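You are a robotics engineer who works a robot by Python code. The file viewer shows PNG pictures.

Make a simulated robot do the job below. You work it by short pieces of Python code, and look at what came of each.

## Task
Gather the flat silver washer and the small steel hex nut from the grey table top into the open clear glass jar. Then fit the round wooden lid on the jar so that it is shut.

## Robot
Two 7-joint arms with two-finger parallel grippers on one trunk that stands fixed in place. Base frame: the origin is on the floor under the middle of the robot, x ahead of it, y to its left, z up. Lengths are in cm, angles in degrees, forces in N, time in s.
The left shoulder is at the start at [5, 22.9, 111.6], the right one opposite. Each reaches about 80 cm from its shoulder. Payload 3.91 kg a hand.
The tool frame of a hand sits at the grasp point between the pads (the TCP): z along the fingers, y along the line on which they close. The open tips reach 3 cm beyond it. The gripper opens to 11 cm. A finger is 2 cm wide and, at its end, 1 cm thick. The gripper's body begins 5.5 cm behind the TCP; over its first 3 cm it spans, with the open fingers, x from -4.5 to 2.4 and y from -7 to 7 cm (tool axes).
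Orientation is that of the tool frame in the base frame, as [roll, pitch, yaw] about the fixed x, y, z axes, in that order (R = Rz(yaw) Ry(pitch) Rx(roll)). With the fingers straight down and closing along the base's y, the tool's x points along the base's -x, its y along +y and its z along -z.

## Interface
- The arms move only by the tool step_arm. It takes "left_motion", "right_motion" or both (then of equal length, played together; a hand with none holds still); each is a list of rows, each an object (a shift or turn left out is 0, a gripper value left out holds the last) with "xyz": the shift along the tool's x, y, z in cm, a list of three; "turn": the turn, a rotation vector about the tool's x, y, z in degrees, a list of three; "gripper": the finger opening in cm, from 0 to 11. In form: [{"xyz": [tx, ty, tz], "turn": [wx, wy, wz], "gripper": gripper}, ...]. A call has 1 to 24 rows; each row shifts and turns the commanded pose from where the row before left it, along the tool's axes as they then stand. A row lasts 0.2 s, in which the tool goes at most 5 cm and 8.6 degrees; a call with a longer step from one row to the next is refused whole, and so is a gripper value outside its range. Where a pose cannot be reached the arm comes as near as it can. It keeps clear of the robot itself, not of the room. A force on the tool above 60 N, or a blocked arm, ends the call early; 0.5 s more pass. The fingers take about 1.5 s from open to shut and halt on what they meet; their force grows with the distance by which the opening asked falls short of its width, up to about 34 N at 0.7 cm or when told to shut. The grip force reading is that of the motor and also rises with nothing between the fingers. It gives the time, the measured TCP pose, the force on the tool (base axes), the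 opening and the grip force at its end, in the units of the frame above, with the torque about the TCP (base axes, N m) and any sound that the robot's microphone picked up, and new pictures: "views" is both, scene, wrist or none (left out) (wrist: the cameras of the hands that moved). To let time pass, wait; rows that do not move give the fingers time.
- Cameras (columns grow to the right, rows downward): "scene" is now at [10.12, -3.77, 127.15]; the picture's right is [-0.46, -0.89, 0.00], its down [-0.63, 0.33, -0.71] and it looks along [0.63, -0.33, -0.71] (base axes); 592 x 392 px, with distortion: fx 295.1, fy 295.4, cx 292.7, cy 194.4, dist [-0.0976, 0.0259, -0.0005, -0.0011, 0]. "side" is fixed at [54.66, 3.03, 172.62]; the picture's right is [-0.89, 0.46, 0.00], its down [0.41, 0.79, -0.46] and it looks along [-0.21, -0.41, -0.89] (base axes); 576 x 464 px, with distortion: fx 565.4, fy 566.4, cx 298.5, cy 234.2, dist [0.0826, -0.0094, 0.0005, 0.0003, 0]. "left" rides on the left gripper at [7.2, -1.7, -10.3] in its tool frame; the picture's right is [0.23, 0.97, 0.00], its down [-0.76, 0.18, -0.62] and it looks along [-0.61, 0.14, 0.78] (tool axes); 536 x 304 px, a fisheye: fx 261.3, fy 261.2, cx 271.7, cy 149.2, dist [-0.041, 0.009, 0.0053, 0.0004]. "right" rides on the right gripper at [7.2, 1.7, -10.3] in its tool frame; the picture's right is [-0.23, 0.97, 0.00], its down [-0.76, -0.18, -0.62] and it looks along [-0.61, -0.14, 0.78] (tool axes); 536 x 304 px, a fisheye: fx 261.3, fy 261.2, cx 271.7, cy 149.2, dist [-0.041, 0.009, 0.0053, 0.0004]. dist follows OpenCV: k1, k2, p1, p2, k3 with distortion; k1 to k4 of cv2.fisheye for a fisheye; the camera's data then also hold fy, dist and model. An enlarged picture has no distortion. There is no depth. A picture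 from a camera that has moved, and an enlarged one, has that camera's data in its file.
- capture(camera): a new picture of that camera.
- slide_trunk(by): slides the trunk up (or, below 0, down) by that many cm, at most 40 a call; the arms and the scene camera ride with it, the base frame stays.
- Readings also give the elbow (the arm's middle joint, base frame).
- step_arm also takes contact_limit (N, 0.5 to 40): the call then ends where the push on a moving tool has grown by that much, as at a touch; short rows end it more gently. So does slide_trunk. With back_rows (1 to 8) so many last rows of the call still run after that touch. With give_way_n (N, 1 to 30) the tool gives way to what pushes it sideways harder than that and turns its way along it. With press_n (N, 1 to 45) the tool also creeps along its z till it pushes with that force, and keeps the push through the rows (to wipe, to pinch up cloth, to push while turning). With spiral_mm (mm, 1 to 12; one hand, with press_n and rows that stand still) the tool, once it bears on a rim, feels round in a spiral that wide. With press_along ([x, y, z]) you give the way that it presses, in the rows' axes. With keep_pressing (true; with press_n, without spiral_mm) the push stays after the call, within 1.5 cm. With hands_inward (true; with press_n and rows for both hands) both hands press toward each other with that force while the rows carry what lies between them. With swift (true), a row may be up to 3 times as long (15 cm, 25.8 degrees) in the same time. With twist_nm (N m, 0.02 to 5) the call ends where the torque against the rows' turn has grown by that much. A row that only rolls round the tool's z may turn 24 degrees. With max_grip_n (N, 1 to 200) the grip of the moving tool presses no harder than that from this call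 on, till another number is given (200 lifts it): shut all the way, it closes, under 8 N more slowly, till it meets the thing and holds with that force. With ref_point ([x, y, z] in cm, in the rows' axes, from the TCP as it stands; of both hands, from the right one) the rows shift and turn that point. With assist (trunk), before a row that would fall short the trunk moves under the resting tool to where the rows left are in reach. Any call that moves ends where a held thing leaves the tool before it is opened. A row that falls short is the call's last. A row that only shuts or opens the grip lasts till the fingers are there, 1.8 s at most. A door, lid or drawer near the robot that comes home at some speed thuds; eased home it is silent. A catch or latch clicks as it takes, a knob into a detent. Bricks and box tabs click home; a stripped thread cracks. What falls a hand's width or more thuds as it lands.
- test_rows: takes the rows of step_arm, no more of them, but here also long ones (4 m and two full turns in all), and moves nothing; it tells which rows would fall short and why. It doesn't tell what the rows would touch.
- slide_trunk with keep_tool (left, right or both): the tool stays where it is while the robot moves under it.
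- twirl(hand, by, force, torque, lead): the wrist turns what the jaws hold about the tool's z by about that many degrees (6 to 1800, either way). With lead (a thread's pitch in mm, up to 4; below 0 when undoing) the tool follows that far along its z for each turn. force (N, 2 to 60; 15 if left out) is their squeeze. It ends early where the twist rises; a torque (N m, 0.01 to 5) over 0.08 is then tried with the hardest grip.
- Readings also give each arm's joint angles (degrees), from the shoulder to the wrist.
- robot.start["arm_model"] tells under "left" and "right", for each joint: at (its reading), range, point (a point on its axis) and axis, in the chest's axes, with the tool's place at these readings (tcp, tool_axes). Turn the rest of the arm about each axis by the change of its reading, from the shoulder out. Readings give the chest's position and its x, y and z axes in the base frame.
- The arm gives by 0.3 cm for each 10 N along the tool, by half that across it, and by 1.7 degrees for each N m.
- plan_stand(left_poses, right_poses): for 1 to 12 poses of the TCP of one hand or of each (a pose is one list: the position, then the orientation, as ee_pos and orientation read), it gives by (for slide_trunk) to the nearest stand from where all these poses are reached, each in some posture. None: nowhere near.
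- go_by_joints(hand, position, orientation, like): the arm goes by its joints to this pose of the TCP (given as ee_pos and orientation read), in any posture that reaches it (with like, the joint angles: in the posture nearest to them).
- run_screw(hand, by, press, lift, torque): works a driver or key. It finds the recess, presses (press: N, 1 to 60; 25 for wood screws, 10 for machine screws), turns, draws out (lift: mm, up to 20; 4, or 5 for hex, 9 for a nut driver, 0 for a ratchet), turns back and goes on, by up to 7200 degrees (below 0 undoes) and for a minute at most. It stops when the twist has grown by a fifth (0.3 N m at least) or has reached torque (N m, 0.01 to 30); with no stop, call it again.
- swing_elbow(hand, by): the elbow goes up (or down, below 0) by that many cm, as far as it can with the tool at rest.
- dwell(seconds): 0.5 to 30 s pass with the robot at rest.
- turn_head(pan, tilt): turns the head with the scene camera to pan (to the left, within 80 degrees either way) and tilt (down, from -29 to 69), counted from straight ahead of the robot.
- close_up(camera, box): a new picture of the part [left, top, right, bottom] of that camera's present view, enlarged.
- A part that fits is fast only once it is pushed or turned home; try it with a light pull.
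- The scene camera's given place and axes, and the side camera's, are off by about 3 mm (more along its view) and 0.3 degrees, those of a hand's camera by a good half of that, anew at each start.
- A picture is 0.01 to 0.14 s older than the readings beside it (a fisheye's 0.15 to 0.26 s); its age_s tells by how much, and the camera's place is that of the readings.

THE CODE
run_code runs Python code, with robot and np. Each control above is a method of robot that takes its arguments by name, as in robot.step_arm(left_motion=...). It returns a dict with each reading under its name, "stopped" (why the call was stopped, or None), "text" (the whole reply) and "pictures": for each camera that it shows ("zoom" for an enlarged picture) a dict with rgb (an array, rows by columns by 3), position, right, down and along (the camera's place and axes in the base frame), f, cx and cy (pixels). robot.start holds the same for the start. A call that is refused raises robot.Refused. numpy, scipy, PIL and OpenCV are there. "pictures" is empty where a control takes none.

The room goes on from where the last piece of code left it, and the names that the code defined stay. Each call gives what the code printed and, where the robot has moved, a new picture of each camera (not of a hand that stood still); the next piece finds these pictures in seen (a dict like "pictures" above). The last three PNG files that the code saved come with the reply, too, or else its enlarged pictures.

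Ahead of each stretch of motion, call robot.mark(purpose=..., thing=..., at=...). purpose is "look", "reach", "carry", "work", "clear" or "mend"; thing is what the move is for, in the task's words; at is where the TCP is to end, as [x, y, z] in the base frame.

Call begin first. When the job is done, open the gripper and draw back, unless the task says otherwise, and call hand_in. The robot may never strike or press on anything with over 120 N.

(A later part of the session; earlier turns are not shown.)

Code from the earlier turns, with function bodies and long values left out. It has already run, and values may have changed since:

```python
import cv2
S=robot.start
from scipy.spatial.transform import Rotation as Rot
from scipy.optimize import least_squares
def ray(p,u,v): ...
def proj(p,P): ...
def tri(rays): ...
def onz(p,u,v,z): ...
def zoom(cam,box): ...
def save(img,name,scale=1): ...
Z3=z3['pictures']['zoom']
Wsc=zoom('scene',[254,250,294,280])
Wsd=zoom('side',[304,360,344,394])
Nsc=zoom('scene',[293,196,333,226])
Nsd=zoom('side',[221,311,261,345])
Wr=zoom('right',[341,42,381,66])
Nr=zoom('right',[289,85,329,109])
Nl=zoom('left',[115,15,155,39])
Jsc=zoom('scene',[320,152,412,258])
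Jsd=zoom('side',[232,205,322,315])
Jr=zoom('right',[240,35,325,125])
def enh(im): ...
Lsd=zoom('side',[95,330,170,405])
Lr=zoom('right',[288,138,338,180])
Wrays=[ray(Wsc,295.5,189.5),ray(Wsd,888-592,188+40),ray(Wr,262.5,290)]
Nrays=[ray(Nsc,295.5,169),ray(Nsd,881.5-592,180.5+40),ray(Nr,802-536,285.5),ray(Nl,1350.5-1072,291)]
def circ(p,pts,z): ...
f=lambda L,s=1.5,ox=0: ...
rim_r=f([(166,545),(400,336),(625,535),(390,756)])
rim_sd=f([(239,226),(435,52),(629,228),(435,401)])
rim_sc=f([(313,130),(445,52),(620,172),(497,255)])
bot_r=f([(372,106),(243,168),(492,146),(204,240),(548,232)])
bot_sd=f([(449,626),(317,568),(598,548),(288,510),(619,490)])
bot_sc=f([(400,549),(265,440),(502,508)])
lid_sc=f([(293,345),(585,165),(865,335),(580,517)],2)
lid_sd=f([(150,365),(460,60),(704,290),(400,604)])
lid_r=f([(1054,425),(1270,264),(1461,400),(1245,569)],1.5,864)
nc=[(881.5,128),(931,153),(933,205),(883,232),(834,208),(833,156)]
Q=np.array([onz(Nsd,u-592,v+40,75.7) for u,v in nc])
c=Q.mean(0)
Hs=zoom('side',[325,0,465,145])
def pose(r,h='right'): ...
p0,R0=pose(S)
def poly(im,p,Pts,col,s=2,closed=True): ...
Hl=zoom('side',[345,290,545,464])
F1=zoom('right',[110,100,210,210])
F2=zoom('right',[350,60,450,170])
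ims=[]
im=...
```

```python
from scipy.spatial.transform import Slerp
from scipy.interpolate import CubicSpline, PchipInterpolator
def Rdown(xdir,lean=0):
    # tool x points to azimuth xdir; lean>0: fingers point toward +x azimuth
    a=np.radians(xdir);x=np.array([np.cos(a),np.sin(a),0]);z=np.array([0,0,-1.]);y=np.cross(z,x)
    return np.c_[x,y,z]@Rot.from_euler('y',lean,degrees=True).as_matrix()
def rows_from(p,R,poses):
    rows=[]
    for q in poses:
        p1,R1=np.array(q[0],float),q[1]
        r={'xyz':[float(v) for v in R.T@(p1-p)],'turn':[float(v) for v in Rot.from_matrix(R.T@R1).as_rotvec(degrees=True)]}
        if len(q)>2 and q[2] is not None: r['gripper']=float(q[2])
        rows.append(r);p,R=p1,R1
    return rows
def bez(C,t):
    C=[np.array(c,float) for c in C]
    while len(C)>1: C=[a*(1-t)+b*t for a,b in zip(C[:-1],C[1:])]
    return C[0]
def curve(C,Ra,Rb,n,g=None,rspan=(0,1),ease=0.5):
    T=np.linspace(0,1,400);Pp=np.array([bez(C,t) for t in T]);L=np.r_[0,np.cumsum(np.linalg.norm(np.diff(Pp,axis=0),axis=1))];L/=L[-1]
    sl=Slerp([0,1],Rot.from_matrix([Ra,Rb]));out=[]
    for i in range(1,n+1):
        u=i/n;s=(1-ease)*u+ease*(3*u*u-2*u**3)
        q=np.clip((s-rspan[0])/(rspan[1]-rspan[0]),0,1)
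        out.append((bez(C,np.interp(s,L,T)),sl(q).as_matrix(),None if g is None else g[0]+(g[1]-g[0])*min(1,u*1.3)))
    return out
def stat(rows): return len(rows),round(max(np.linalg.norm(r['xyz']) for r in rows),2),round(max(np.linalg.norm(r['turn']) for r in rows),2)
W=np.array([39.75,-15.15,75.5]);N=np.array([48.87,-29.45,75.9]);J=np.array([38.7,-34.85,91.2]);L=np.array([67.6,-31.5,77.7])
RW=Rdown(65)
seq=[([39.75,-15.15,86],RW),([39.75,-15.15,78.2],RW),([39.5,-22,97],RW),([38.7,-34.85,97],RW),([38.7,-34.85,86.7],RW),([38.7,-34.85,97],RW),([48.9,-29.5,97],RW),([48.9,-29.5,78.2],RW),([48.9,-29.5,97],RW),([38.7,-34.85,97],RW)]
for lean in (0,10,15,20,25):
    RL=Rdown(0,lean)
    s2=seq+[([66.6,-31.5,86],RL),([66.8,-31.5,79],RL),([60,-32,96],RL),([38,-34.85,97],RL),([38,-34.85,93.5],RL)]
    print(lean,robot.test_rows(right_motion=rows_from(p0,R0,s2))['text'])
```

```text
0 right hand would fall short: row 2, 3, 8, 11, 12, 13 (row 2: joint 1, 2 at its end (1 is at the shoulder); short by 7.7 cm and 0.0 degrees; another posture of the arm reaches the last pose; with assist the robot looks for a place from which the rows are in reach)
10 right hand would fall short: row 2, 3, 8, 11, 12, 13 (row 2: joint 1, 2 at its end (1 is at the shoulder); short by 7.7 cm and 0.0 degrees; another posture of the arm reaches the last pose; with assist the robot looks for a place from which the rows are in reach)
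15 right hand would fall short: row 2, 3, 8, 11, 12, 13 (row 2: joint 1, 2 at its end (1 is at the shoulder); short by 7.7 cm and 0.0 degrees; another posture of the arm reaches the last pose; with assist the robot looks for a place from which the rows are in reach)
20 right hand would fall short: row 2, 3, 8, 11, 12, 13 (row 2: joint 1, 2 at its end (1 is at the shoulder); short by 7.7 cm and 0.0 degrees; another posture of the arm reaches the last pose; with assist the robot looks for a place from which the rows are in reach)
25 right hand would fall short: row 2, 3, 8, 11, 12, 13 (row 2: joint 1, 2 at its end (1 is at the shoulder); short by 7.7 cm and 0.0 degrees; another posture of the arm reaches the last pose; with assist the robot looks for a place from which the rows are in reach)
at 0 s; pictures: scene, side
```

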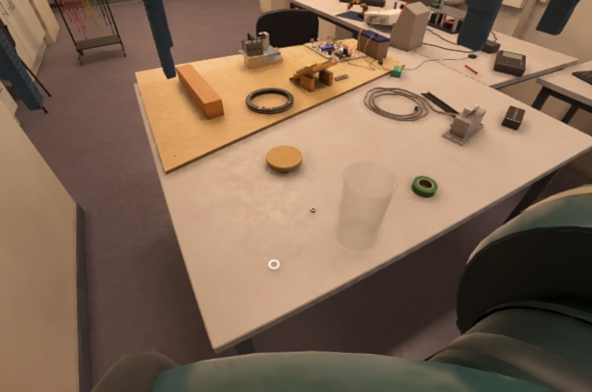

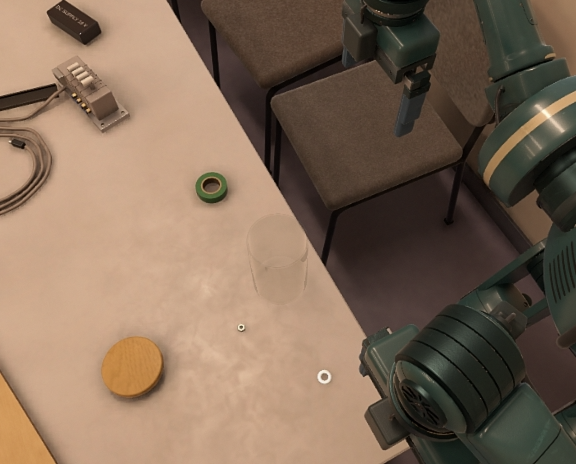

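```python
AM=S['arm_model']['right'];chest=np.array(S['chest position'])
def fk(q,ch=chest):
    Rr=np.eye(3);t=np.zeros(3);pts=[]
    for i in range(7):
        a=np.array(AM['axis'][i]);pt=np.array(AM['point'][i])
        pts.append(Rr@pt+t+ch)
        Ri=Rot.from_rotvec(a/np.linalg.norm(a)*np.radians(q[i]-AM['at'][i])).as_matrix()
        t=t+Rr@(pt-Ri@pt);Rr=Rr@Ri
    return Rr@np.array(AM['tcp'])+t+ch,Rr@np.array(AM['tool_axes']).T,pts
rng=np.array(AM['range'])
def ik(p,R,q0,w=0.003,ch=chest):
    def res(q):
        a,b,_=fk(q,ch);return np.r_[a-p,Rot.from_matrix(b.T@R).as_rotvec()*30,w*(q-q0)]
    s=least_squares(res,np.clip(q0,rng[:,0]+1,rng[:,1]-1),bounds=(rng[:,0],rng[:,1]));return s.x,np.linalg.norm(s.fun[:6])
q0=np.array(AM['at'])
for guess in ([30,50,40,100,-60,80,-30],[40,60,60,100,-60,80,-30],[20,35,30,100,-40,90,-30]):
    q,e=ik(np.array([39.75,-15.15,87]),RW,np.array(guess,float));print(q.round(1),e,fk(q)[2][3])
    for s in np.linspace(0,1,9):
        a,b,pts=fk(q0+(q-q0)*s);print('   ',a.round(1),b[:,2].round(2),'cam',(a+b@[7.2,1.7,-10.3]).round(1),'wr',pts[5].round(1),'el',pts[3].round(1))
RL=Rdown(0,20)
q,_=ik(np.array([39.75,-15.15,87]),RW,np.array([30,50,40,100,-60,80,-30.]))
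for p,R in seq+[([66.6,-31.5,86],RL),([66.8,-31.5,79],RL),([60,-32,96],RL),([38,-34.85,97],RL),([38,-34.85,93.5],RL)]:
    q,e=ik(np.array(p),R,q);print(p,q.round(0),round(e,2),fk(q)[2][3].round(0))
eul=lambda R:[float(v) for v in Rot.from_matrix(R).as_euler('xyz',degrees=True)]
for lean in (0,8,12,16,20,25):
    print(lean,robot.plan_stand(right_poses=[[67.6-1.2*np.sin(np.radians(lean)),-31.5,78.8]+eul(Rdown(0,lean))])['text'])
```

```text
[  46.7   33.5  -48.6  115.3 -118.5  115.    -2.9] 0.003266224499544791 [ 25.289 -38.715  94.188]
    [ 25.  -33.2 122.3] [ 0.  0. -1.] cam [ 17.8 -31.5 132.6] wr [ 25.  -33.2 141.3] el [  3.3 -49.2 127.9]
    [ 27.  -37.8 117.7] [ 0.    0.07 -1.  ] cam [ 21.  -34.2 128.3] wr [ 27.  -39.2 136.7] el [  3.7 -51.9 122.5]
    [ 29.1 -40.5 112. ] [-0.02  0.12 -0.99] cam [ 25.2 -35.7 123.1] wr [ 29.4 -42.8 130.9] el [  5.1 -53.5 116.8]
    [ 31.3 -40.8 105.8] [-0.05  0.16 -0.99] cam [ 29.8 -35.4 117.2] wr [ 32.3 -43.8 124.5] el [  7.3 -53.8 111.2]
    [ 33.7 -38.8  99.8] [-0.09  0.17 -0.98] cam [ 34.5 -33.3 111.2] wr [ 35.4 -42.1 118.5] el [ 10.3 -53.  106. ]
    [ 35.9 -34.8  94.7] [-0.12  0.16 -0.98] cam [ 38.7 -29.3 105.7] wr [ 38.3 -37.8 113.3] el [ 13.9 -50.9 101.6]
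    [ 37.9 -29.2  90.7] [-0.13  0.12 -0.99] cam [ 41.9 -23.6 101.3] wr [ 40.3 -31.4 109.4] el [ 17.7 -47.7  98. ]
    [ 39.2 -22.5  88.2] [-0.09  0.06 -0.99] cam [ 43.9 -16.7  98.4] wr [ 40.9 -23.6 107. ] el [ 21.6 -43.6  95.5]
    [ 39.8 -15.2  87. ] [-0.  0. -1.] cam [44.3 -9.3 97.3] wr [ 39.8 -15.2 106. ] el [ 25.3 -38.7  94.2]
[  46.7   33.5  -48.6  115.3 -118.5  115.    -2.9] 0.0036555947963684394 [ 25.289 -38.715  94.188]
    [ 25.  -33.2 122.3] [ 0.  0. -1.] cam [ 17.8 -31.5 132.6] wr [ 25.  -33.2 141.3] el [  3.3 -49.2 127.9]
    [ 27.  -37.8 117.7] [ 0.    0.07 -1.  ] cam [ 21.  -34.2 128.3] wr [ 27.  -39.2 136.7] el [  3.7 -51.9 122.5]
    [ 29.1 -40.5 112. ] [-0.02  0.12 -0.99] cam [ 25.2 -35.7 123.1] wr [ 29.4 -42.8 130.9] el [  5.1 -53.5 116.8]
    [ 31.3 -40.8 105.8] [-0.05  0.16 -0.99] cam [ 29.8 -35.4 117.2] wr [ 32.3 -43.8 124.5] el [  7.3 -53.8 111.2]
    [ 33.7 -38.8  99.8] [-0.09  0.17 -0.98] cam [ 34.5 -33.3 111.2] wr [ 35.4 -42.1 118.5] el [ 10.3 -53.  106. ]
    [ 35.9 -34.8  94.7] [-0.12  0.16 -0.98] cam [ 38.7 -29.3 105.7] wr [ 38.3 -37.8 113.3] el [ 13.9 -50.9 101.6]
    [ 37.9 -29.2  90.7] [-0.13  0.12 -0.99] cam [ 41.9 -23.6 101.3] wr [ 40.3 -31.4 109.4] el [ 17.7 -47.7  98. ]
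    [ 39.2 -22.5  88.2] [-0.09  0.06 -0.99] cam [ 43.9 -16.7  98.4] wr [ 40.9 -23.6 107. ] el [ 21.6 -43.6  95.5]
    [ 39.8 -15.2  87. ] [-0.  0. -1.] cam [44.3 -9.3 97.3] wr [ 39.8 -15.2 106. ] el [ 25.3 -38.7  94.2]
[  46.7   33.5  -48.6  115.2 -118.5  115.    -2.9] 0.003133587728683267 [ 25.289 -38.715  94.188]
    [ 25.  -33.2 122.3] [ 0.  0. -1.] cam [ 17.8 -31.5 132.6] wr [ 25.  -33.2 141.3] el [  3.3 -49.2 127.9]
    [ 27.  -37.8 117.7] [ 0.    0.07 -1.  ] cam [ 21.  -34.2 128.3] wr [ 27.  -39.2 136.7] el [  3.7 -51.9 122.5]
    [ 29.1 -40.5 112. ] [-0.02  0.12 -0.99] cam [ 25.2 -35.7 123.1] wr [ 29.4 -42.8 130.9] el [  5.1 -53.5 116.8]
    [ 31.3 -40.8 105.8] [-0.05  0.16 -0.99] cam [ 29.8 -35.4 117.2] wr [ 32.3 -43.8 124.5] el [  7.3 -53.8 111.2]
    [ 33.7 -38.8  99.8] [-0.09  0.17 -0.98] cam [ 34.5 -33.3 111.2] wr [ 35.4 -42.1 118.5] el [ 10.3 -53.  106. ]
    [ 35.9 -34.8  94.7] [-0.12  0.16 -0.98] cam [ 38.7 -29.3 105.7] wr [ 38.3 -37.8 113.3] el [ 13.9 -50.9 101.6]
    [ 37.9 -29.2  90.7] [-0.13  0.12 -0.99] cam [ 41.9 -23.6 101.3] wr [ 40.3 -31.4 109.4] el [ 17.7 -47.7  98. ]
    [ 39.2 -22.5  88.2] [-0.09  0.06 -0.99] cam [ 43.9 -16.7  98.4] wr [ 40.9 -23.6 107. ] el [ 21.6 -43.6  95.5]
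    [ 39.8 -15.2  87. ] [-0.  0. -1.] cam [44.3 -9.3 97.3] wr [ 39.8 -15.2 106. ] el [ 25.3 -38.7  94.2]
[39.75, -15.15, 86] [  46.   34.  -49.  115. -120.  114.   -3.] 0.0 [ 25. -39.  94.]
[39.75, -15.15, 78.2] [  39.   35.  -54.  110. -128.  103.   -8.] 0.0 [ 23. -39.  92.]
[39.5, -22, 97] [ 65.  49. -50. 118. -96. 115.  -3.] 0.0 [ 25. -45. 104.]
[38.7, -34.85, 97] [ 60.  71. -46. 115. -92. 108. -25.] 0.0 [ 16. -52. 107.]
[38.7, -34.85, 86.7] [  48.   72.  -52.  115. -102.   92.  -27.] 0.0 [ 14. -52. 105.]
[38.7, -34.85, 97] [ 60.  71. -46. 115. -92. 108. -25.] 0.0 [ 15. -52. 107.]
[48.9, -29.5, 97] [  70.   49.  -54.   94. -102.  111.  -27.] 0.0 [ 26. -45. 105.]
[48.9, -29.5, 78.2] [  53.   48.  -62.   88. -114.   88.  -31.] 0.0 [ 23. -45.  99.]
[48.9, -29.5, 97] [  71.   49.  -54.   94. -102.  111.  -27.] 0.0 [ 26. -45. 106.]
[38.7, -34.85, 97] [ 64.  72. -51. 115. -91. 106. -25.] 0.0 [ 15. -52. 108.]
[66.6, -31.5, 86] [  69.   32.  -60.   53. -121.   75.   16.] 0.0 [ 31. -38. 103.]
[66.8, -31.5, 79] [  64.   28.  -61.   45. -122.   66.   13.] 0.0 [ 31. -36. 100.]
[60, -32, 96] [  72.   45.  -56.   80. -116.   90.   26.] 0.0 [ 27. -44. 105.]
[38, -34.85, 97] [ 67.  87. -59. 130. -99.  82.  43.] 0.0 [  8. -54. 111.]
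[38, -34.85, 93.5] [  63.   88.  -63.  131. -105.   76.   44.] 0.0 [  8. -54. 111.]
0 by: None
8 by: None
12 by: None
16 by: -10.0
20 by: -10.0
25 by: -10.0
at 0 s; pictures: scene, side
```

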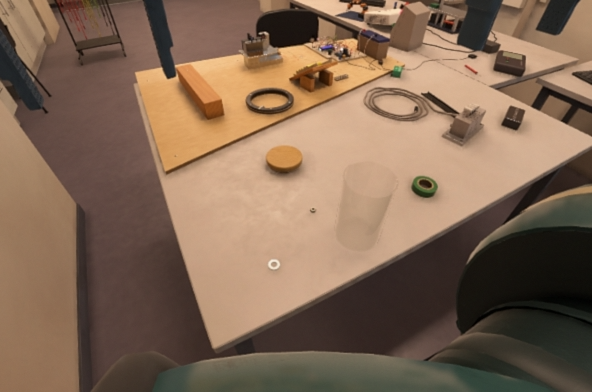

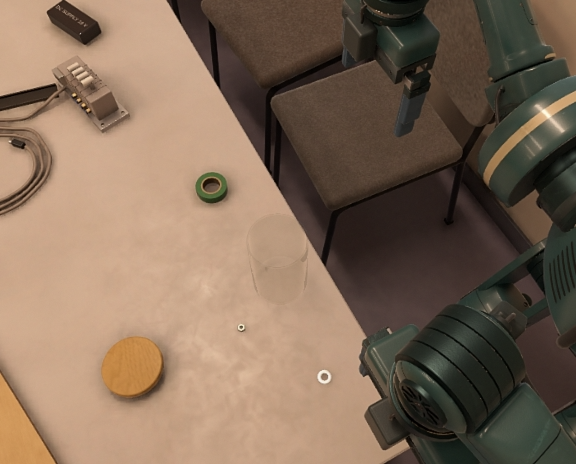

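```python
for xd in (65,5):
  RW=Rdown(xd)
  seq=[([39.75,-15.15,86],RW),([39.75,-15.15,78.2],RW),([39.5,-22,97],RW),([38.7,-34.85,97],RW),([38.7,-34.85,86.7],RW),([38.7,-34.85,97],RW),([48.9,-29.5,97],RW),([48.9,-29.5,78.2],RW),([48.9,-29.5,97],RW),([38.7,-34.85,97],RW)]
  for via in ([38,-26,114],[41,-22,108],[44,-24,110]):
    r=robot.test_rows(right_motion=rows_from(p0,R0,[(via,Rdown((180+xd)/2))]+seq))
    print(xd,via,r['text'])
print(r.keys())
# family of postures at the washer
RW=Rdown(5)
def ik_el(p,R,qg,elz,ch=chest):
    def res(q):
        a,b,pts=fk(q,ch);return np.r_[a-p,Rot.from_matrix(b.T@R).as_rotvec()*30,0.2*(pts[3][2]-elz)]
    s=least_squares(res,np.clip(qg,rng[:,0]+1,rng[:,1]-1),bounds=(rng[:,0],rng[:,1]));return s.x,np.linalg.norm(s.fun[:6])
for z in (78.2,87,98):
  for elz in (95,100,105,110,115,120,125):
    q,e=ik_el(np.array([39.75,-15.15,z]),RW,np.array([50,50,-60,110,-110,90,50.]),elz);print(z,elz,q.round(0),round(e,2),fk(q)[2][3].round(0))
```

```text
65 [38, -26, 114] right hand would fall short: row 3, 4, 9 (row 3: joint 1, 2 at its end (1 is at the shoulder); short by 7.7 cm and 0.0 degrees; another posture of the arm reaches the last pose; with assist the robot looks for a place from which the rows are in reach)
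65 [41, -22, 108] right hand would fall short: row 3, 4, 9 (row 3: joint 1, 2 at its end (1 is at the shoulder); short by 7.7 cm and 0.0 degrees; another posture of the arm reaches the last pose; with assist the robot looks for a place from which the rows are in reach)
65 [44, -24, 110] right hand would fall short: row 3, 4, 9 (row 3: joint 1, 2 at its end (1 is at the shoulder); short by 7.7 cm and 0.0 degrees; another posture of the arm reaches the last pose; with assist the robot looks for a place from which the rows are in reach)
5 [38, -26, 114] right hand would fall short: row 3, 4, 9 (row 3: joint 1, 2 at its end (1 is at the shoulder); short by 7.5 cm and 0.0 degrees; another posture of the arm reaches the last pose; with assist the robot looks for a place from which the rows are in reach)
5 [41, -22, 108] right hand would fall short: row 3, 4, 9 (row 3: joint 1, 2 at its end (1 is at the shoulder); short by 7.5 cm and 0.0 degrees; another posture of the arm reaches the last pose; with assist the robot looks for a place from which the rows are in reach)
5 [44, -24, 110] right hand would fall short: row 3, 4, 9 (row 3: joint 1, 2 at its end (1 is at the shoulder); short by 7.5 cm and 0.0 degrees; another posture of the arm reaches the last pose; with assist the robot looks for a place from which the rows are in reach)
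dict_keys(['stopped', 'text', 'right hand would fall short', 'pictures'])
78.2 95 [  47.   39.  -65.  110. -122.   96.   57.] 0.0 [ 24. -41.  95.]
78.2 100 [  61.   42.  -82.  110. -114.   86.   62.] 0.0 [ 27. -42. 100.]
78.2 105 [  75.   42.  -99.  110. -107.   76.   66.] 0.0 [ 29. -42. 105.]
78.2 110 [  89.   38. -116.  110. -101.   65.   69.] 0.0 [ 30. -41. 110.]
78.2 115 [ 100.   32. -131.  110.  -94.   54.   71.] 0.0 [ 32. -38. 115.]
78.2 120 [ 110.   22. -145.  110.  -84.   40.   70.] 0.0 [ 33. -34. 120.]
78.2 125 [ 111.   21. -147.  110.  -83.   38.   70.] 0.15 [ 33. -33. 121.]
87 95 [  48.   35.  -51.  115. -117.  113.   58.] 0.0 [ 26. -39.  95.]
87 100 [  60.   41.  -66.  115. -109.  103.   63.] 0.0 [ 27. -42. 100.]
87 105 [  73.   44.  -81.  115. -102.   93.   66.] 0.0 [ 28. -43. 105.]
87 110 [ 87.  44. -97. 115. -96.  83.  67.] 0.0 [ 29. -43. 110.]
87 115 [ 100.   41. -112.  115.  -90.   73.   68.] 0.0 [ 29. -42. 115.]
87 120 [ 112.   36. -127.  115.  -83.   62.   67.] 0.0 [ 30. -40. 120.]
87 125 [ 122.   28. -140.  115.  -74.   50.   64.] 0.0 [ 30. -36. 125.]
98 95 [ 70.  38. -56. 116. -96. 115.  67.] 0.46 [ 29. -41. 104.]
98 100 [ 71.  38. -57. 115. -95. 115.  67.] 0.22 [ 29. -41. 104.]
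98 105 [ 73.  38. -59. 115. -94. 114.  67.] 0.0 [ 30. -41. 105.]
98 110 [ 85.  42. -74. 115. -88. 103.  68.] 0.0 [ 29. -42. 110.]
98 115 [ 98.  44. -89. 115. -82.  93.  67.] 0.0 [ 28. -43. 115.]
98 120 [ 112.   43. -105.  115.  -76.   83.   65.] 0.0 [ 28. -42. 120.]
98 125 [ 124.   39. -120.  115.  -68.   73.   61.] 0.0 [ 26. -41. 125.]
at 0 s; pictures: scene, side
```

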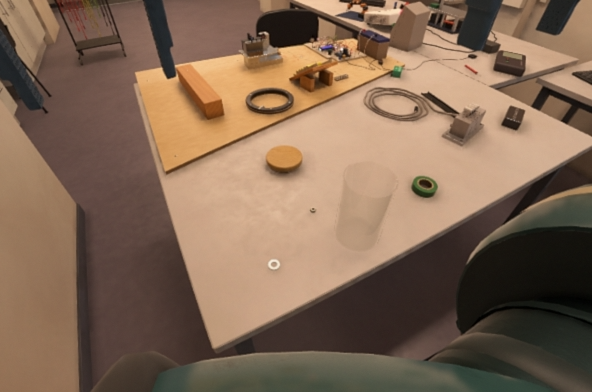

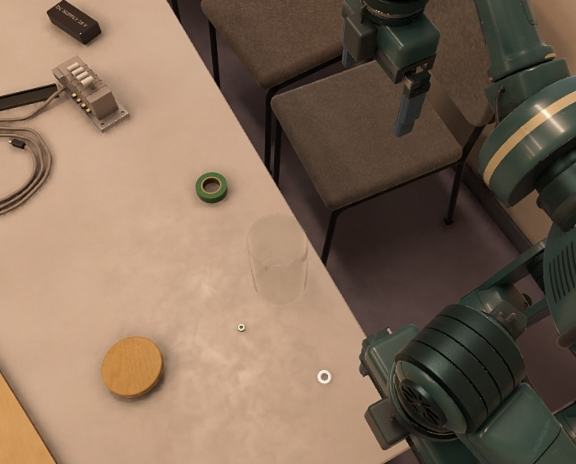

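```python
RW=Rdown(5)
for tgt,elz in (([39.7,-16.5,98],117),([39.7,-16,95],116)):
    q,e=ik_el(np.array(tgt),RW,np.array([98,44,-89,115,-82,93,67.]),elz);print(tgt,q.round(1),e)
    for s in np.linspace(0,1,11):
        a,b,pts=fk(q0+(q-q0)*s)
        tips=[a+b@[0,y,3] for y in(-6.5,6.5)]
        cl=min(np.hypot(max(0,np.linalg.norm(t[:2]-J[:2])-5),max(0,t[2]-J[2])) for t in tips)
        print('   ',a.round(1),b[:,2].round(2),'cam',(a+b@[7.2,1.7,-10.3]).round(1),'wr',pts[5].round(1),'el',pts[3].round(1),'jar',round(cl,1))
```

```text
[39.7, -16.5, 98] [104.4  46.2 -96.4 116.  -79.3  89.3  64.2] 1.633207117297947e-11
    [ 25.  -33.2 122.3] [ 0.  0. -1.] cam [ 17.8 -31.5 132.6] wr [ 25.  -33.2 141.3] el [  3.3 -49.2 127.9] jar 29.7
    [ 25.9 -36.3 119.5] [ 0.03  0.12 -0.99] cam [ 19.8 -32.9 130.1] wr [ 25.4 -38.6 138.4] el [  2.2 -51.2 123.9] jar 26.8
    [ 27.4 -37.9 116.1] [ 0.05  0.23 -0.97] cam [ 23.3 -33.9 127.5] wr [ 26.4 -42.3 134.6] el [  2.5 -52.7 119.7] jar 23.3
    [ 29.3 -37.9 112.6] [ 0.05  0.32 -0.94] cam [ 27.8 -34.3 124.6] wr [ 28.4 -44.1 130.5] el [  3.9 -53.6 115.9] jar 19.6
    [ 31.6 -36.3 109.2] [ 0.03  0.39 -0.92] cam [ 32.6 -33.6 121.6] wr [ 31.1 -43.7 126.7] el [  6.5 -53.9 112.7] jar 15.6
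    [ 34.  -33.3 106.4] [-0.    0.42 -0.91] cam [ 37.4 -31.7 118.5] wr [ 34.1 -41.4 123.6] el [  9.9 -53.5 110.4] jar 11.8
    [ 36.  -29.4 104.2] [-0.04  0.42 -0.91] cam [ 41.4 -28.7 115.6] wr [ 36.8 -37.4 121.4] el [ 13.8 -52.5 109.4] jar 8.7
    [ 37.6 -25.2 102.4] [-0.07  0.37 -0.93] cam [ 44.5 -25.1 113. ] wr [ 38.9 -32.3 120. ] el [ 17.9 -51.  109.5] jar 6.9
    [ 38.5 -21.2 100.8] [-0.08  0.28 -0.96] cam [ 46.3 -21.6 110.8] wr [ 40.  -26.6 119. ] el [ 21.7 -49.  111. ] jar 6.9
    [ 39.1 -18.2  99.4] [-0.06  0.16 -0.99] cam [ 47.1 -18.9 109.2] wr [ 40.2 -21.2 118.1] el [ 24.9 -46.6 113.5] jar 7.6
    [ 39.7 -16.5  98. ] [ 0. -0. -1.] cam [ 47.  -17.6 108.3] wr [ 39.7 -16.5 117. ] el [ 27.2 -43.8 117. ] jar 7.9
[39.7, -16, 95] [101.9  45.3 -99.2 116.5 -82.8  85.7  65.3] 4.176168833926289e-14
    [ 25.  -33.2 122.3] [ 0.  0. -1.] cam [ 17.8 -31.5 132.6] wr [ 25.  -33.2 141.3] el [  3.3 -49.2 127.9] jar 29.7
    [ 26.1 -36.3 119.3] [ 0.03  0.12 -0.99] cam [ 20.1 -32.9 129.9] wr [ 25.6 -38.6 138.1] el [  2.3 -51.2 123.9] jar 26.5
    [ 27.7 -38.  115.6] [ 0.05  0.23 -0.97] cam [ 23.8 -33.9 127. ] wr [ 26.8 -42.3 134.1] el [  2.6 -52.7 119.7] jar 22.8
    [ 29.8 -37.9 111.8] [ 0.05  0.32 -0.95] cam [ 28.4 -34.3 123.8] wr [ 28.9 -44.  129.7] el [  4.1 -53.6 115.8] jar 18.7
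    [ 32.2 -36.2 108.1] [ 0.03  0.39 -0.92] cam [ 33.4 -33.5 120.5] wr [ 31.7 -43.5 125.6] el [  6.7 -53.9 112.5] jar 14.4
    [ 34.5 -33.1 105. ] [-0.01  0.42 -0.91] cam [ 38.1 -31.5 117.1] wr [ 34.7 -41.  122.2] el [ 10.1 -53.5 110.2] jar 10.3
    [ 36.5 -29.  102.4] [-0.04  0.41 -0.91] cam [ 42.1 -28.3 113.8] wr [ 37.4 -36.9 119.7] el [ 14.  -52.5 109. ] jar 6.9
    [ 37.9 -24.6 100.3] [-0.07  0.37 -0.93] cam [ 45.  -24.6 110.9] wr [ 39.4 -31.6 117.9] el [ 18.1 -50.9 109. ] jar 5.3
    [ 38.8 -20.6  98.4] [-0.08  0.28 -0.96] cam [ 46.6 -21.  108.4] wr [ 40.3 -25.9 116.6] el [ 22.  -48.8 110.3] jar 6.0
    [ 39.2 -17.6  96.7] [-0.06  0.15 -0.99] cam [ 47.2 -18.4 106.5] wr [ 40.4 -20.5 115.4] el [ 25.3 -46.3 112.7] jar 7.1
    [ 39.7 -16.   95. ] [-0. -0. -1.] cam [ 47.  -17.1 105.3] wr [ 39.7 -16.  114. ] el [ 27.7 -43.5 116. ] jar 7.5
at 0 s; pictures: none, as the robot has not moved
```

```python
def show(r):
    global cur
    cur=r
    print({k:v for k,v in r.items() if k not in('text','pictures','chest axes','head pan, tilt') and not k.startswith('left')})
robot.mark(purpose='reach',thing='flat silver washer',at=[39.7,-15.2,78.2])
r=robot.go_by_joints(hand='right',position=[39.7,-17,97.5],orientation=eul(RW),like=[104,47,-96.5,116,-80,88.5,64])
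show(r)
```

```text
{'stopped': None, 't': 4.4, 'right_ee_pos': [39.76, -17.0, 97.39], 'right_orientation': [-179.8, -0.1, 5.0], 'right_ft_force': [-0.3, 0.8, 0.0], 'right_ft_torque': [0.01, 0.0, 0.01], 'right_finger_gap': 11.01, 'right_gripper_force': 0.0, 'right_joint angles': [101.7, 47.3, -94.3, 116.5, -81.0, 90.2, 63.8], 'right_elbow': [27.12, -44.13, 116.14], 'trunk travel left (down, up)': [-33.6, 16.7], 'chest position': [-0.04, 0.05, 111.46]}
at 4 s; pictures: scene, right, side
```

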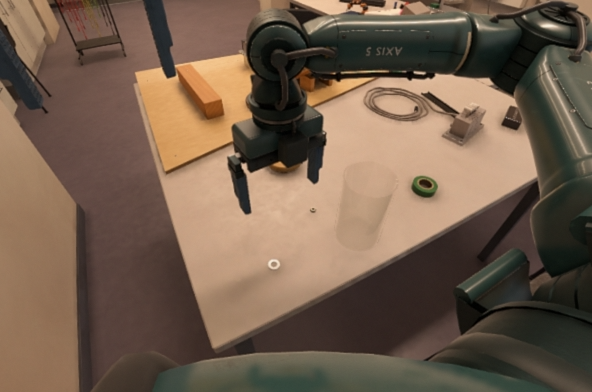

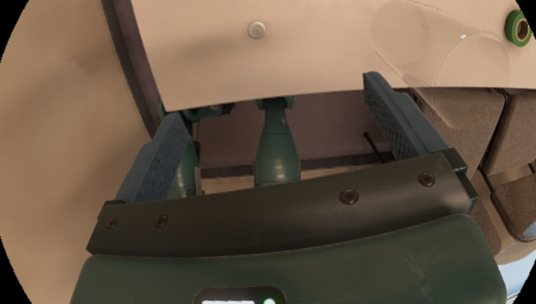

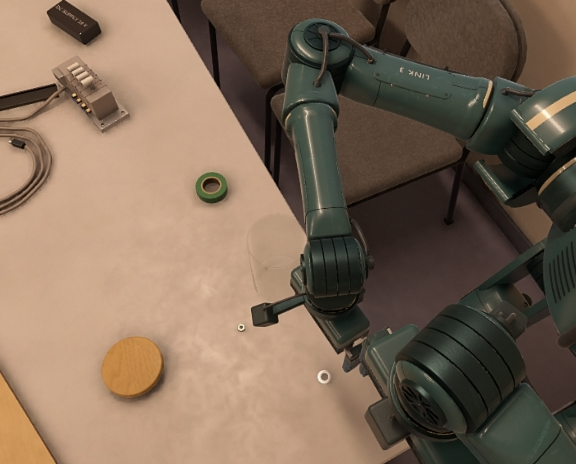

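```python
r1=cur
W1=zoom('right',[237,18,277,42]);J1=zoom('right',[425,22,520,105])
T1=zoom('scene',[222,150,332,222])
save(np.hstack([W1['rgb']]),'a.png',1.5)
save(np.hstack([J1['rgb'],enh(J1['rgb'])]),'b.png',1.5)
p,R=pose(cur)
im=np.clip(cv2.resize(T1['rgb'],None,fx=2,fy=2,interpolation=cv2.INTER_CUBIC)*1.5,0,255).astype(np.uint8)
for y in(-5.5,5.5): poly(im,T1,[p+R@np.array([x,y,z]) for x,z in[(-1,0),(1,0),(1,3),(-1,3)]],(255,0,255),2)
save(im,'c.png')
seq=[([39.75,-15.15,86],RW),([39.75,-15.15,78.2],RW),([39.5,-22,97],RW),([38.7,-34.85,97],RW),([38.7,-34.85,86.7],RW),([38.7,-34.85,97],RW),([48.9,-29.5,97],RW),([48.9,-29.5,78.2],RW),([48.9,-29.5,97],RW),([38.7,-34.85,97],RW)]
for lean in (10,15,20,25):
    RL=Rdown(-5,lean)
    s2=seq+[([66.6,-31.5,86],RL),([66.8,-31.5,79.5],RL),([60,-32,96],RL),([38,-34.85,97],RL),([38,-34.85,93.5],RL)]
    print(lean,robot.test_rows(right_motion=rows_from(p,R,s2))['text'])
```

```text
10 every row is in reach
15 every row is in reach
20 every row is in reach
25 every row is in reach
at 4 s; pictures: scene, side, a.png, b.png, c.png
```

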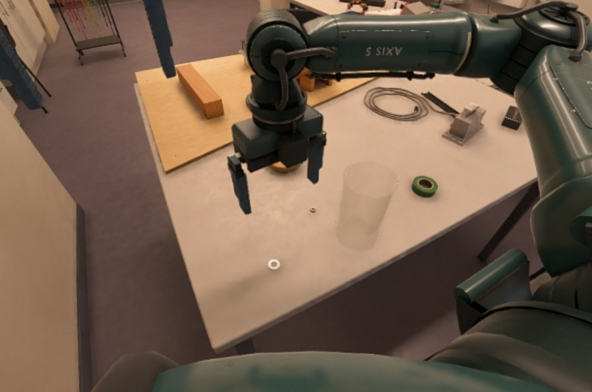

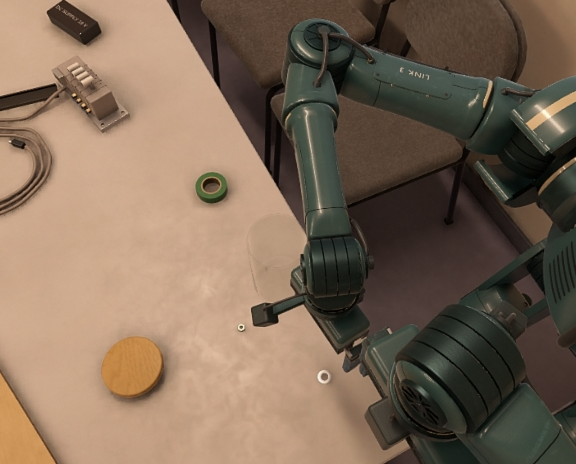

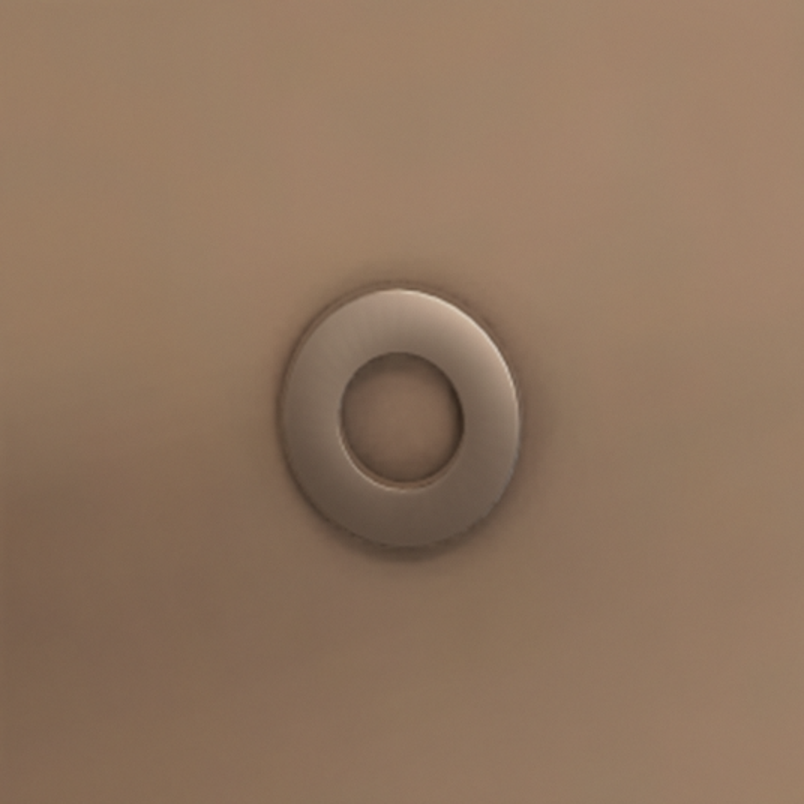

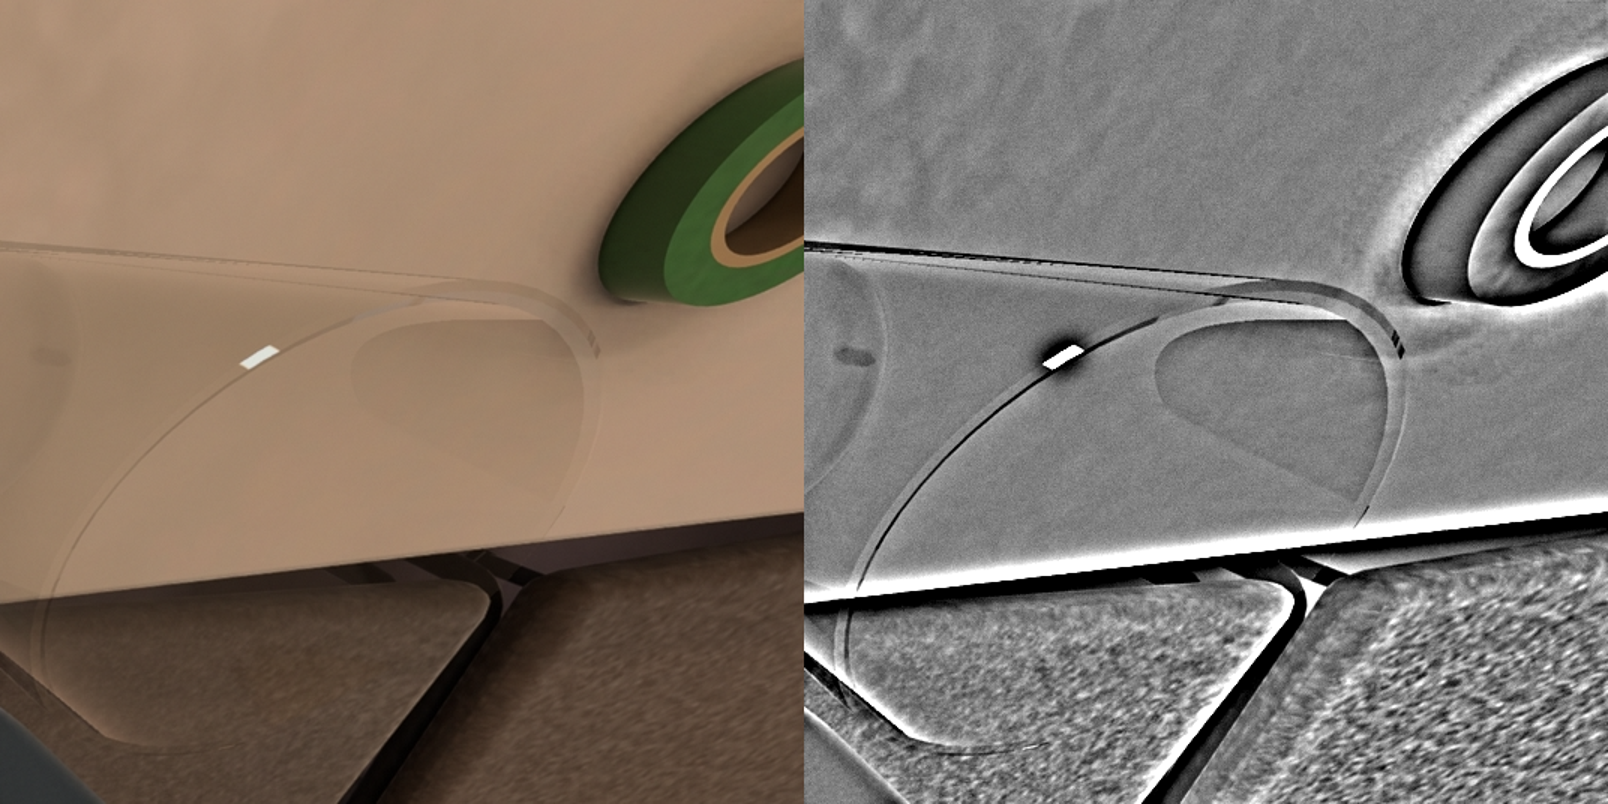

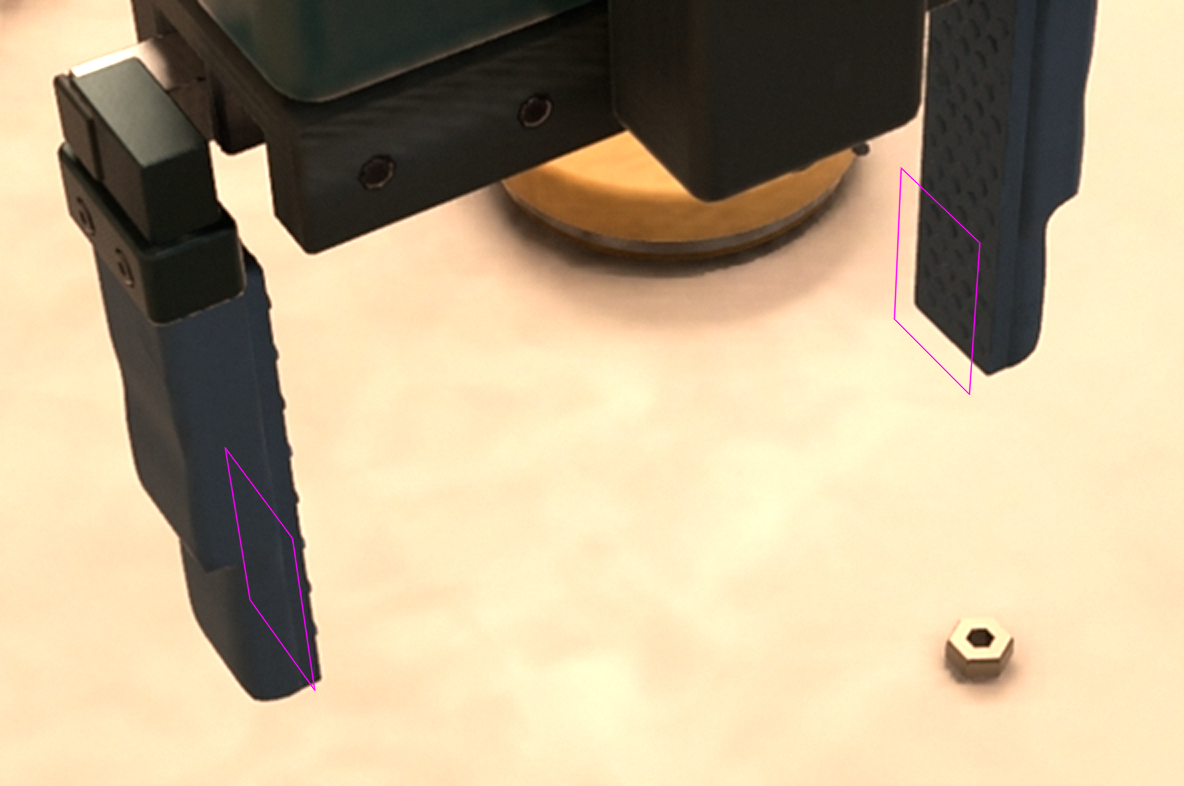

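```python
w1=f([(401.5,419)])[0]
for z in (75,75.3,75.6): print(onz(W1,*w1,z))
print(tri([ray(W1,*w1),Wrays[2]]),tri([ray(W1,*w1),Wrays[2],Wrays[0]]))
rim_1=f([(253,347),(490,280),(599,352),(565,508),(165,756),(31,655)])
for z in (90.5,91,91.5): print(z,circ(J1,rim_1,z))
```

```text
[ 40.244 -15.102  75.   ]
[ 40.306 -15.13   75.3  ]
[ 40.368 -15.157  75.6  ]
(array([ 40.042, -14.87 ,  74.334]), [0.18119370706177812, 0.18119370706178134]) (array([ 40.044, -15.052,  74.934]), [0.18678757255400746, 0.330079805196498, 0.19587778417601498])
90.5 [ 38.275 -35.319   5.288   0.051]
91 [ 38.528 -34.819   5.135   0.05 ]
91.5 [ 38.782 -34.319   4.981   0.048]
at 4 s; pictures: none, as the robot has not moved
```

```python
def go(poses,**kw):
    p,R=pose(cur);rows=rows_from(p,R,poses);print(stat(rows))
    r=robot.step_arm(right_motion=rows,**kw);show(r);return r
p,R=pose(cur)
robot.mark(purpose='reach',thing='flat silver washer',at=[40.05,-15.1,78.0])
r=go(curve([p,[40.05,-15.1,88],[40.05,-15.1,80.2]],R,RW,8,g=(11,4.2),ease=0.8))
r2=cur
W2=zoom('right',[195,50,335,160])
p,R=pose(cur);g=cur['right_finger_gap']/2
im=np.clip(cv2.resize(W2['rgb'],None,fx=2,fy=2,interpolation=cv2.INTER_CUBIC)*1.4,0,255).astype(np.uint8)
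save(im,'a.png')
T2=zoom('scene',[244,225,304,280])
im=np.clip(cv2.resize(T2['rgb'],None,fx=2,fy=2,interpolation=cv2.INTER_CUBIC)*1.3,0,255).astype(np.uint8)
save(im,'b.png')
```

```text
(8, np.float64(2.98), np.float64(0.04))
{'stopped': None, 't': 6.5, 'right_ee_pos': [39.85, -15.07, 80.35], 'right_orientation': [179.9, 0.2, 5.2], 'right_ft_force': [0.4, 0.1, 0.0], 'right_ft_torque': [0.01, 0.04, -0.01], 'right_finger_gap': 4.24, 'right_gripper_force': 0.0, 'right_joint angles': [84.4, 40.7, -106.3, 111.0, -101.4, 73.3, 67.5], 'right_elbow': [29.59, -41.47, 108.47], "right joints allow a turn about the tool's z of": [110.0, -240.0], 'trunk travel left (down, up)': [-33.6, 16.7], 'chest position': [-0.04, -0.03, 111.37]}
at 7 s; pictures: scene, right, side, a.png, b.png
```

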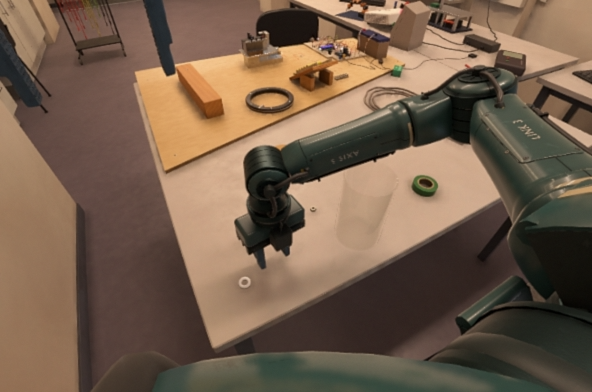

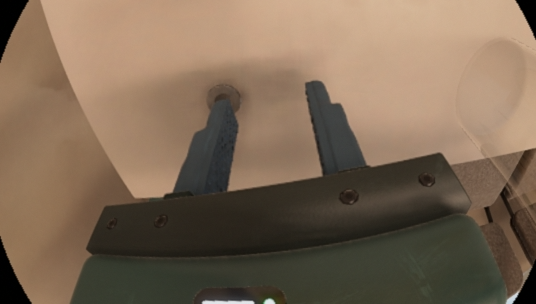

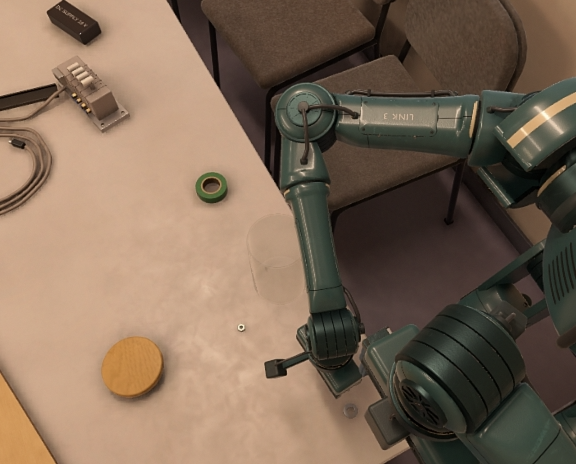

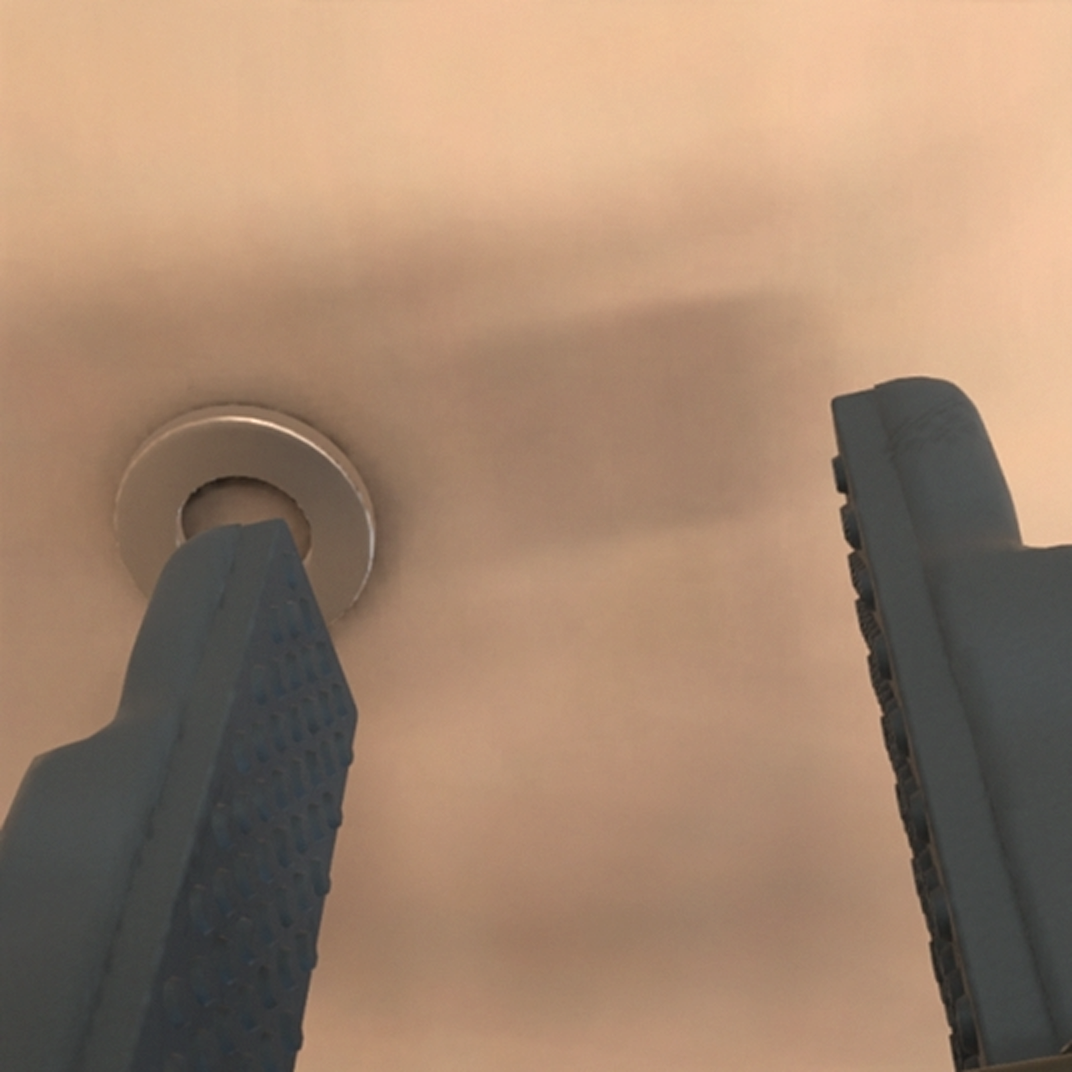

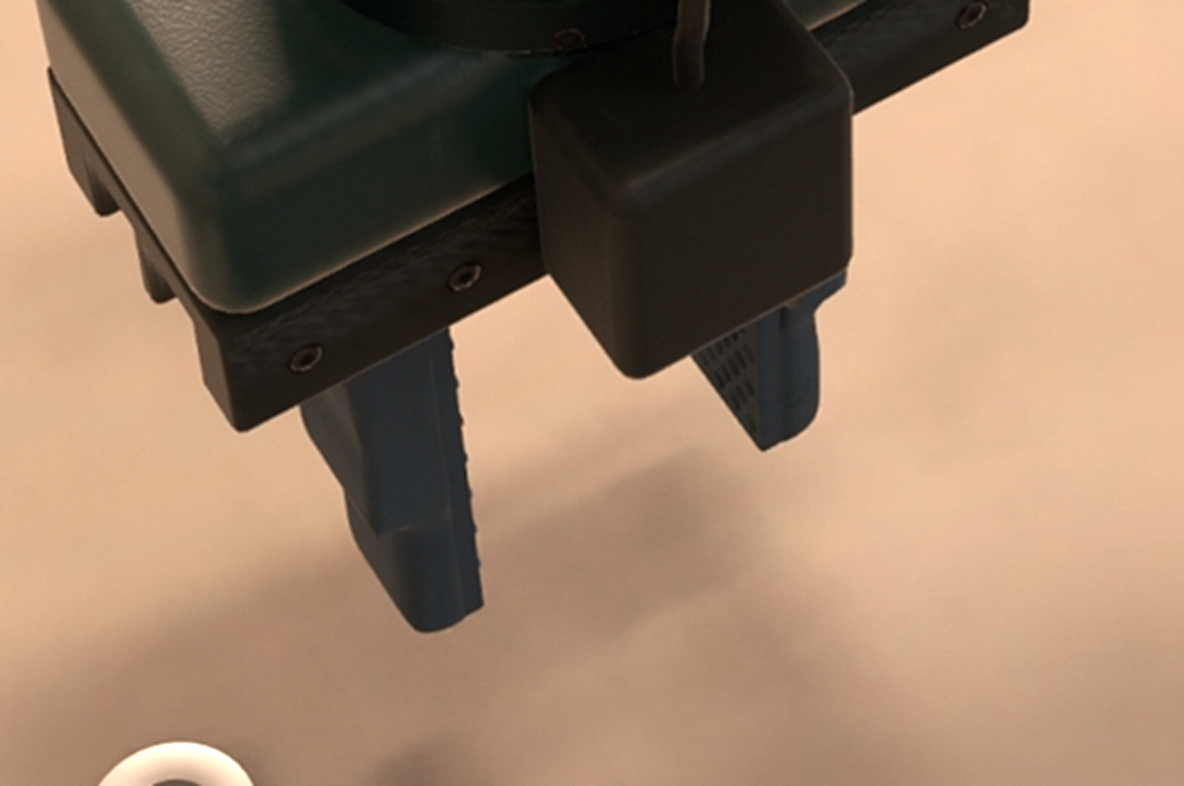

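```python
print(cur['text'])
Wsc2=zoom('scene',[224,268,264,298]);Wsd2=zoom('side',[330,393,370,427]);W2b=zoom('right',[195,70,255,125])
save(np.hstack([Wsc2['rgb'][:390],Wsd2['rgb'][40:430],W2b['rgb'][70:460]]),'a.png')
Nsc2=zoom('scene',[293,196,333,226]);Nsd2=zoom('side',[221,311,261,345])
save(np.hstack([Nsc2['rgb'][:390],Nsd2['rgb'][40:430]]),'n.png')
print(tri([ray(seen['scene'],244,282),ray(seen['side'],350,410),ray(seen['right'],224,98)]))
print(seen['scene']['position'],seen['scene']['along'])
```

```text
t: 6.5
left_ee_pos: [41.59, -0.09, 117.96]
left_orientation: [-179.9, 0.0, -180.0]
left_ft_force: [0.8, -0.2, 0.0]
left_ft_torque: [0.01, 0.02, 0.0]
left_finger_gap: 11.03
left_gripper_force: 0.1
left_joint angles: [114.5, 9.3, -74.7, 77.1, -68.9, 112.7, -104.6]
left_elbow: [32.61, 25.96, 124.69]
right_ee_pos: [39.85, -15.07, 80.35]
right_orientation: [179.9, 0.2, 5.2]
right_ft_force: [0.4, 0.1, 0.0]
right_ft_torque: [0.01, 0.04, -0.01]
right_finger_gap: 4.24
right_gripper_force: 0.0
right_joint angles: [84.4, 40.7, -106.3, 111.0, -101.4, 73.3, 67.5]
right_elbow: [29.59, -41.47, 108.47]
right joints allow a turn about the tool's z of: [110.0, -240.0]
trunk travel left (down, up): [-33.6, 16.7]
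chest position: [-0.04, -0.03, 111.37]
chest axes: [[1.0, 0.0, 0.0], [0.0, 1.0, 0.0], [0.0, 0.0, 1.0]]
head pan, tilt: [-27.7, 45.1]
(array([38.994, -9.648, 73.596]), [1.434267884108863, 0.670183780427749, 1.6678536562463646])
[ 10.12  -3.77 126.86] [ 0.625 -0.328 -0.708]
at 7 s; pictures: a.png, n.png
```

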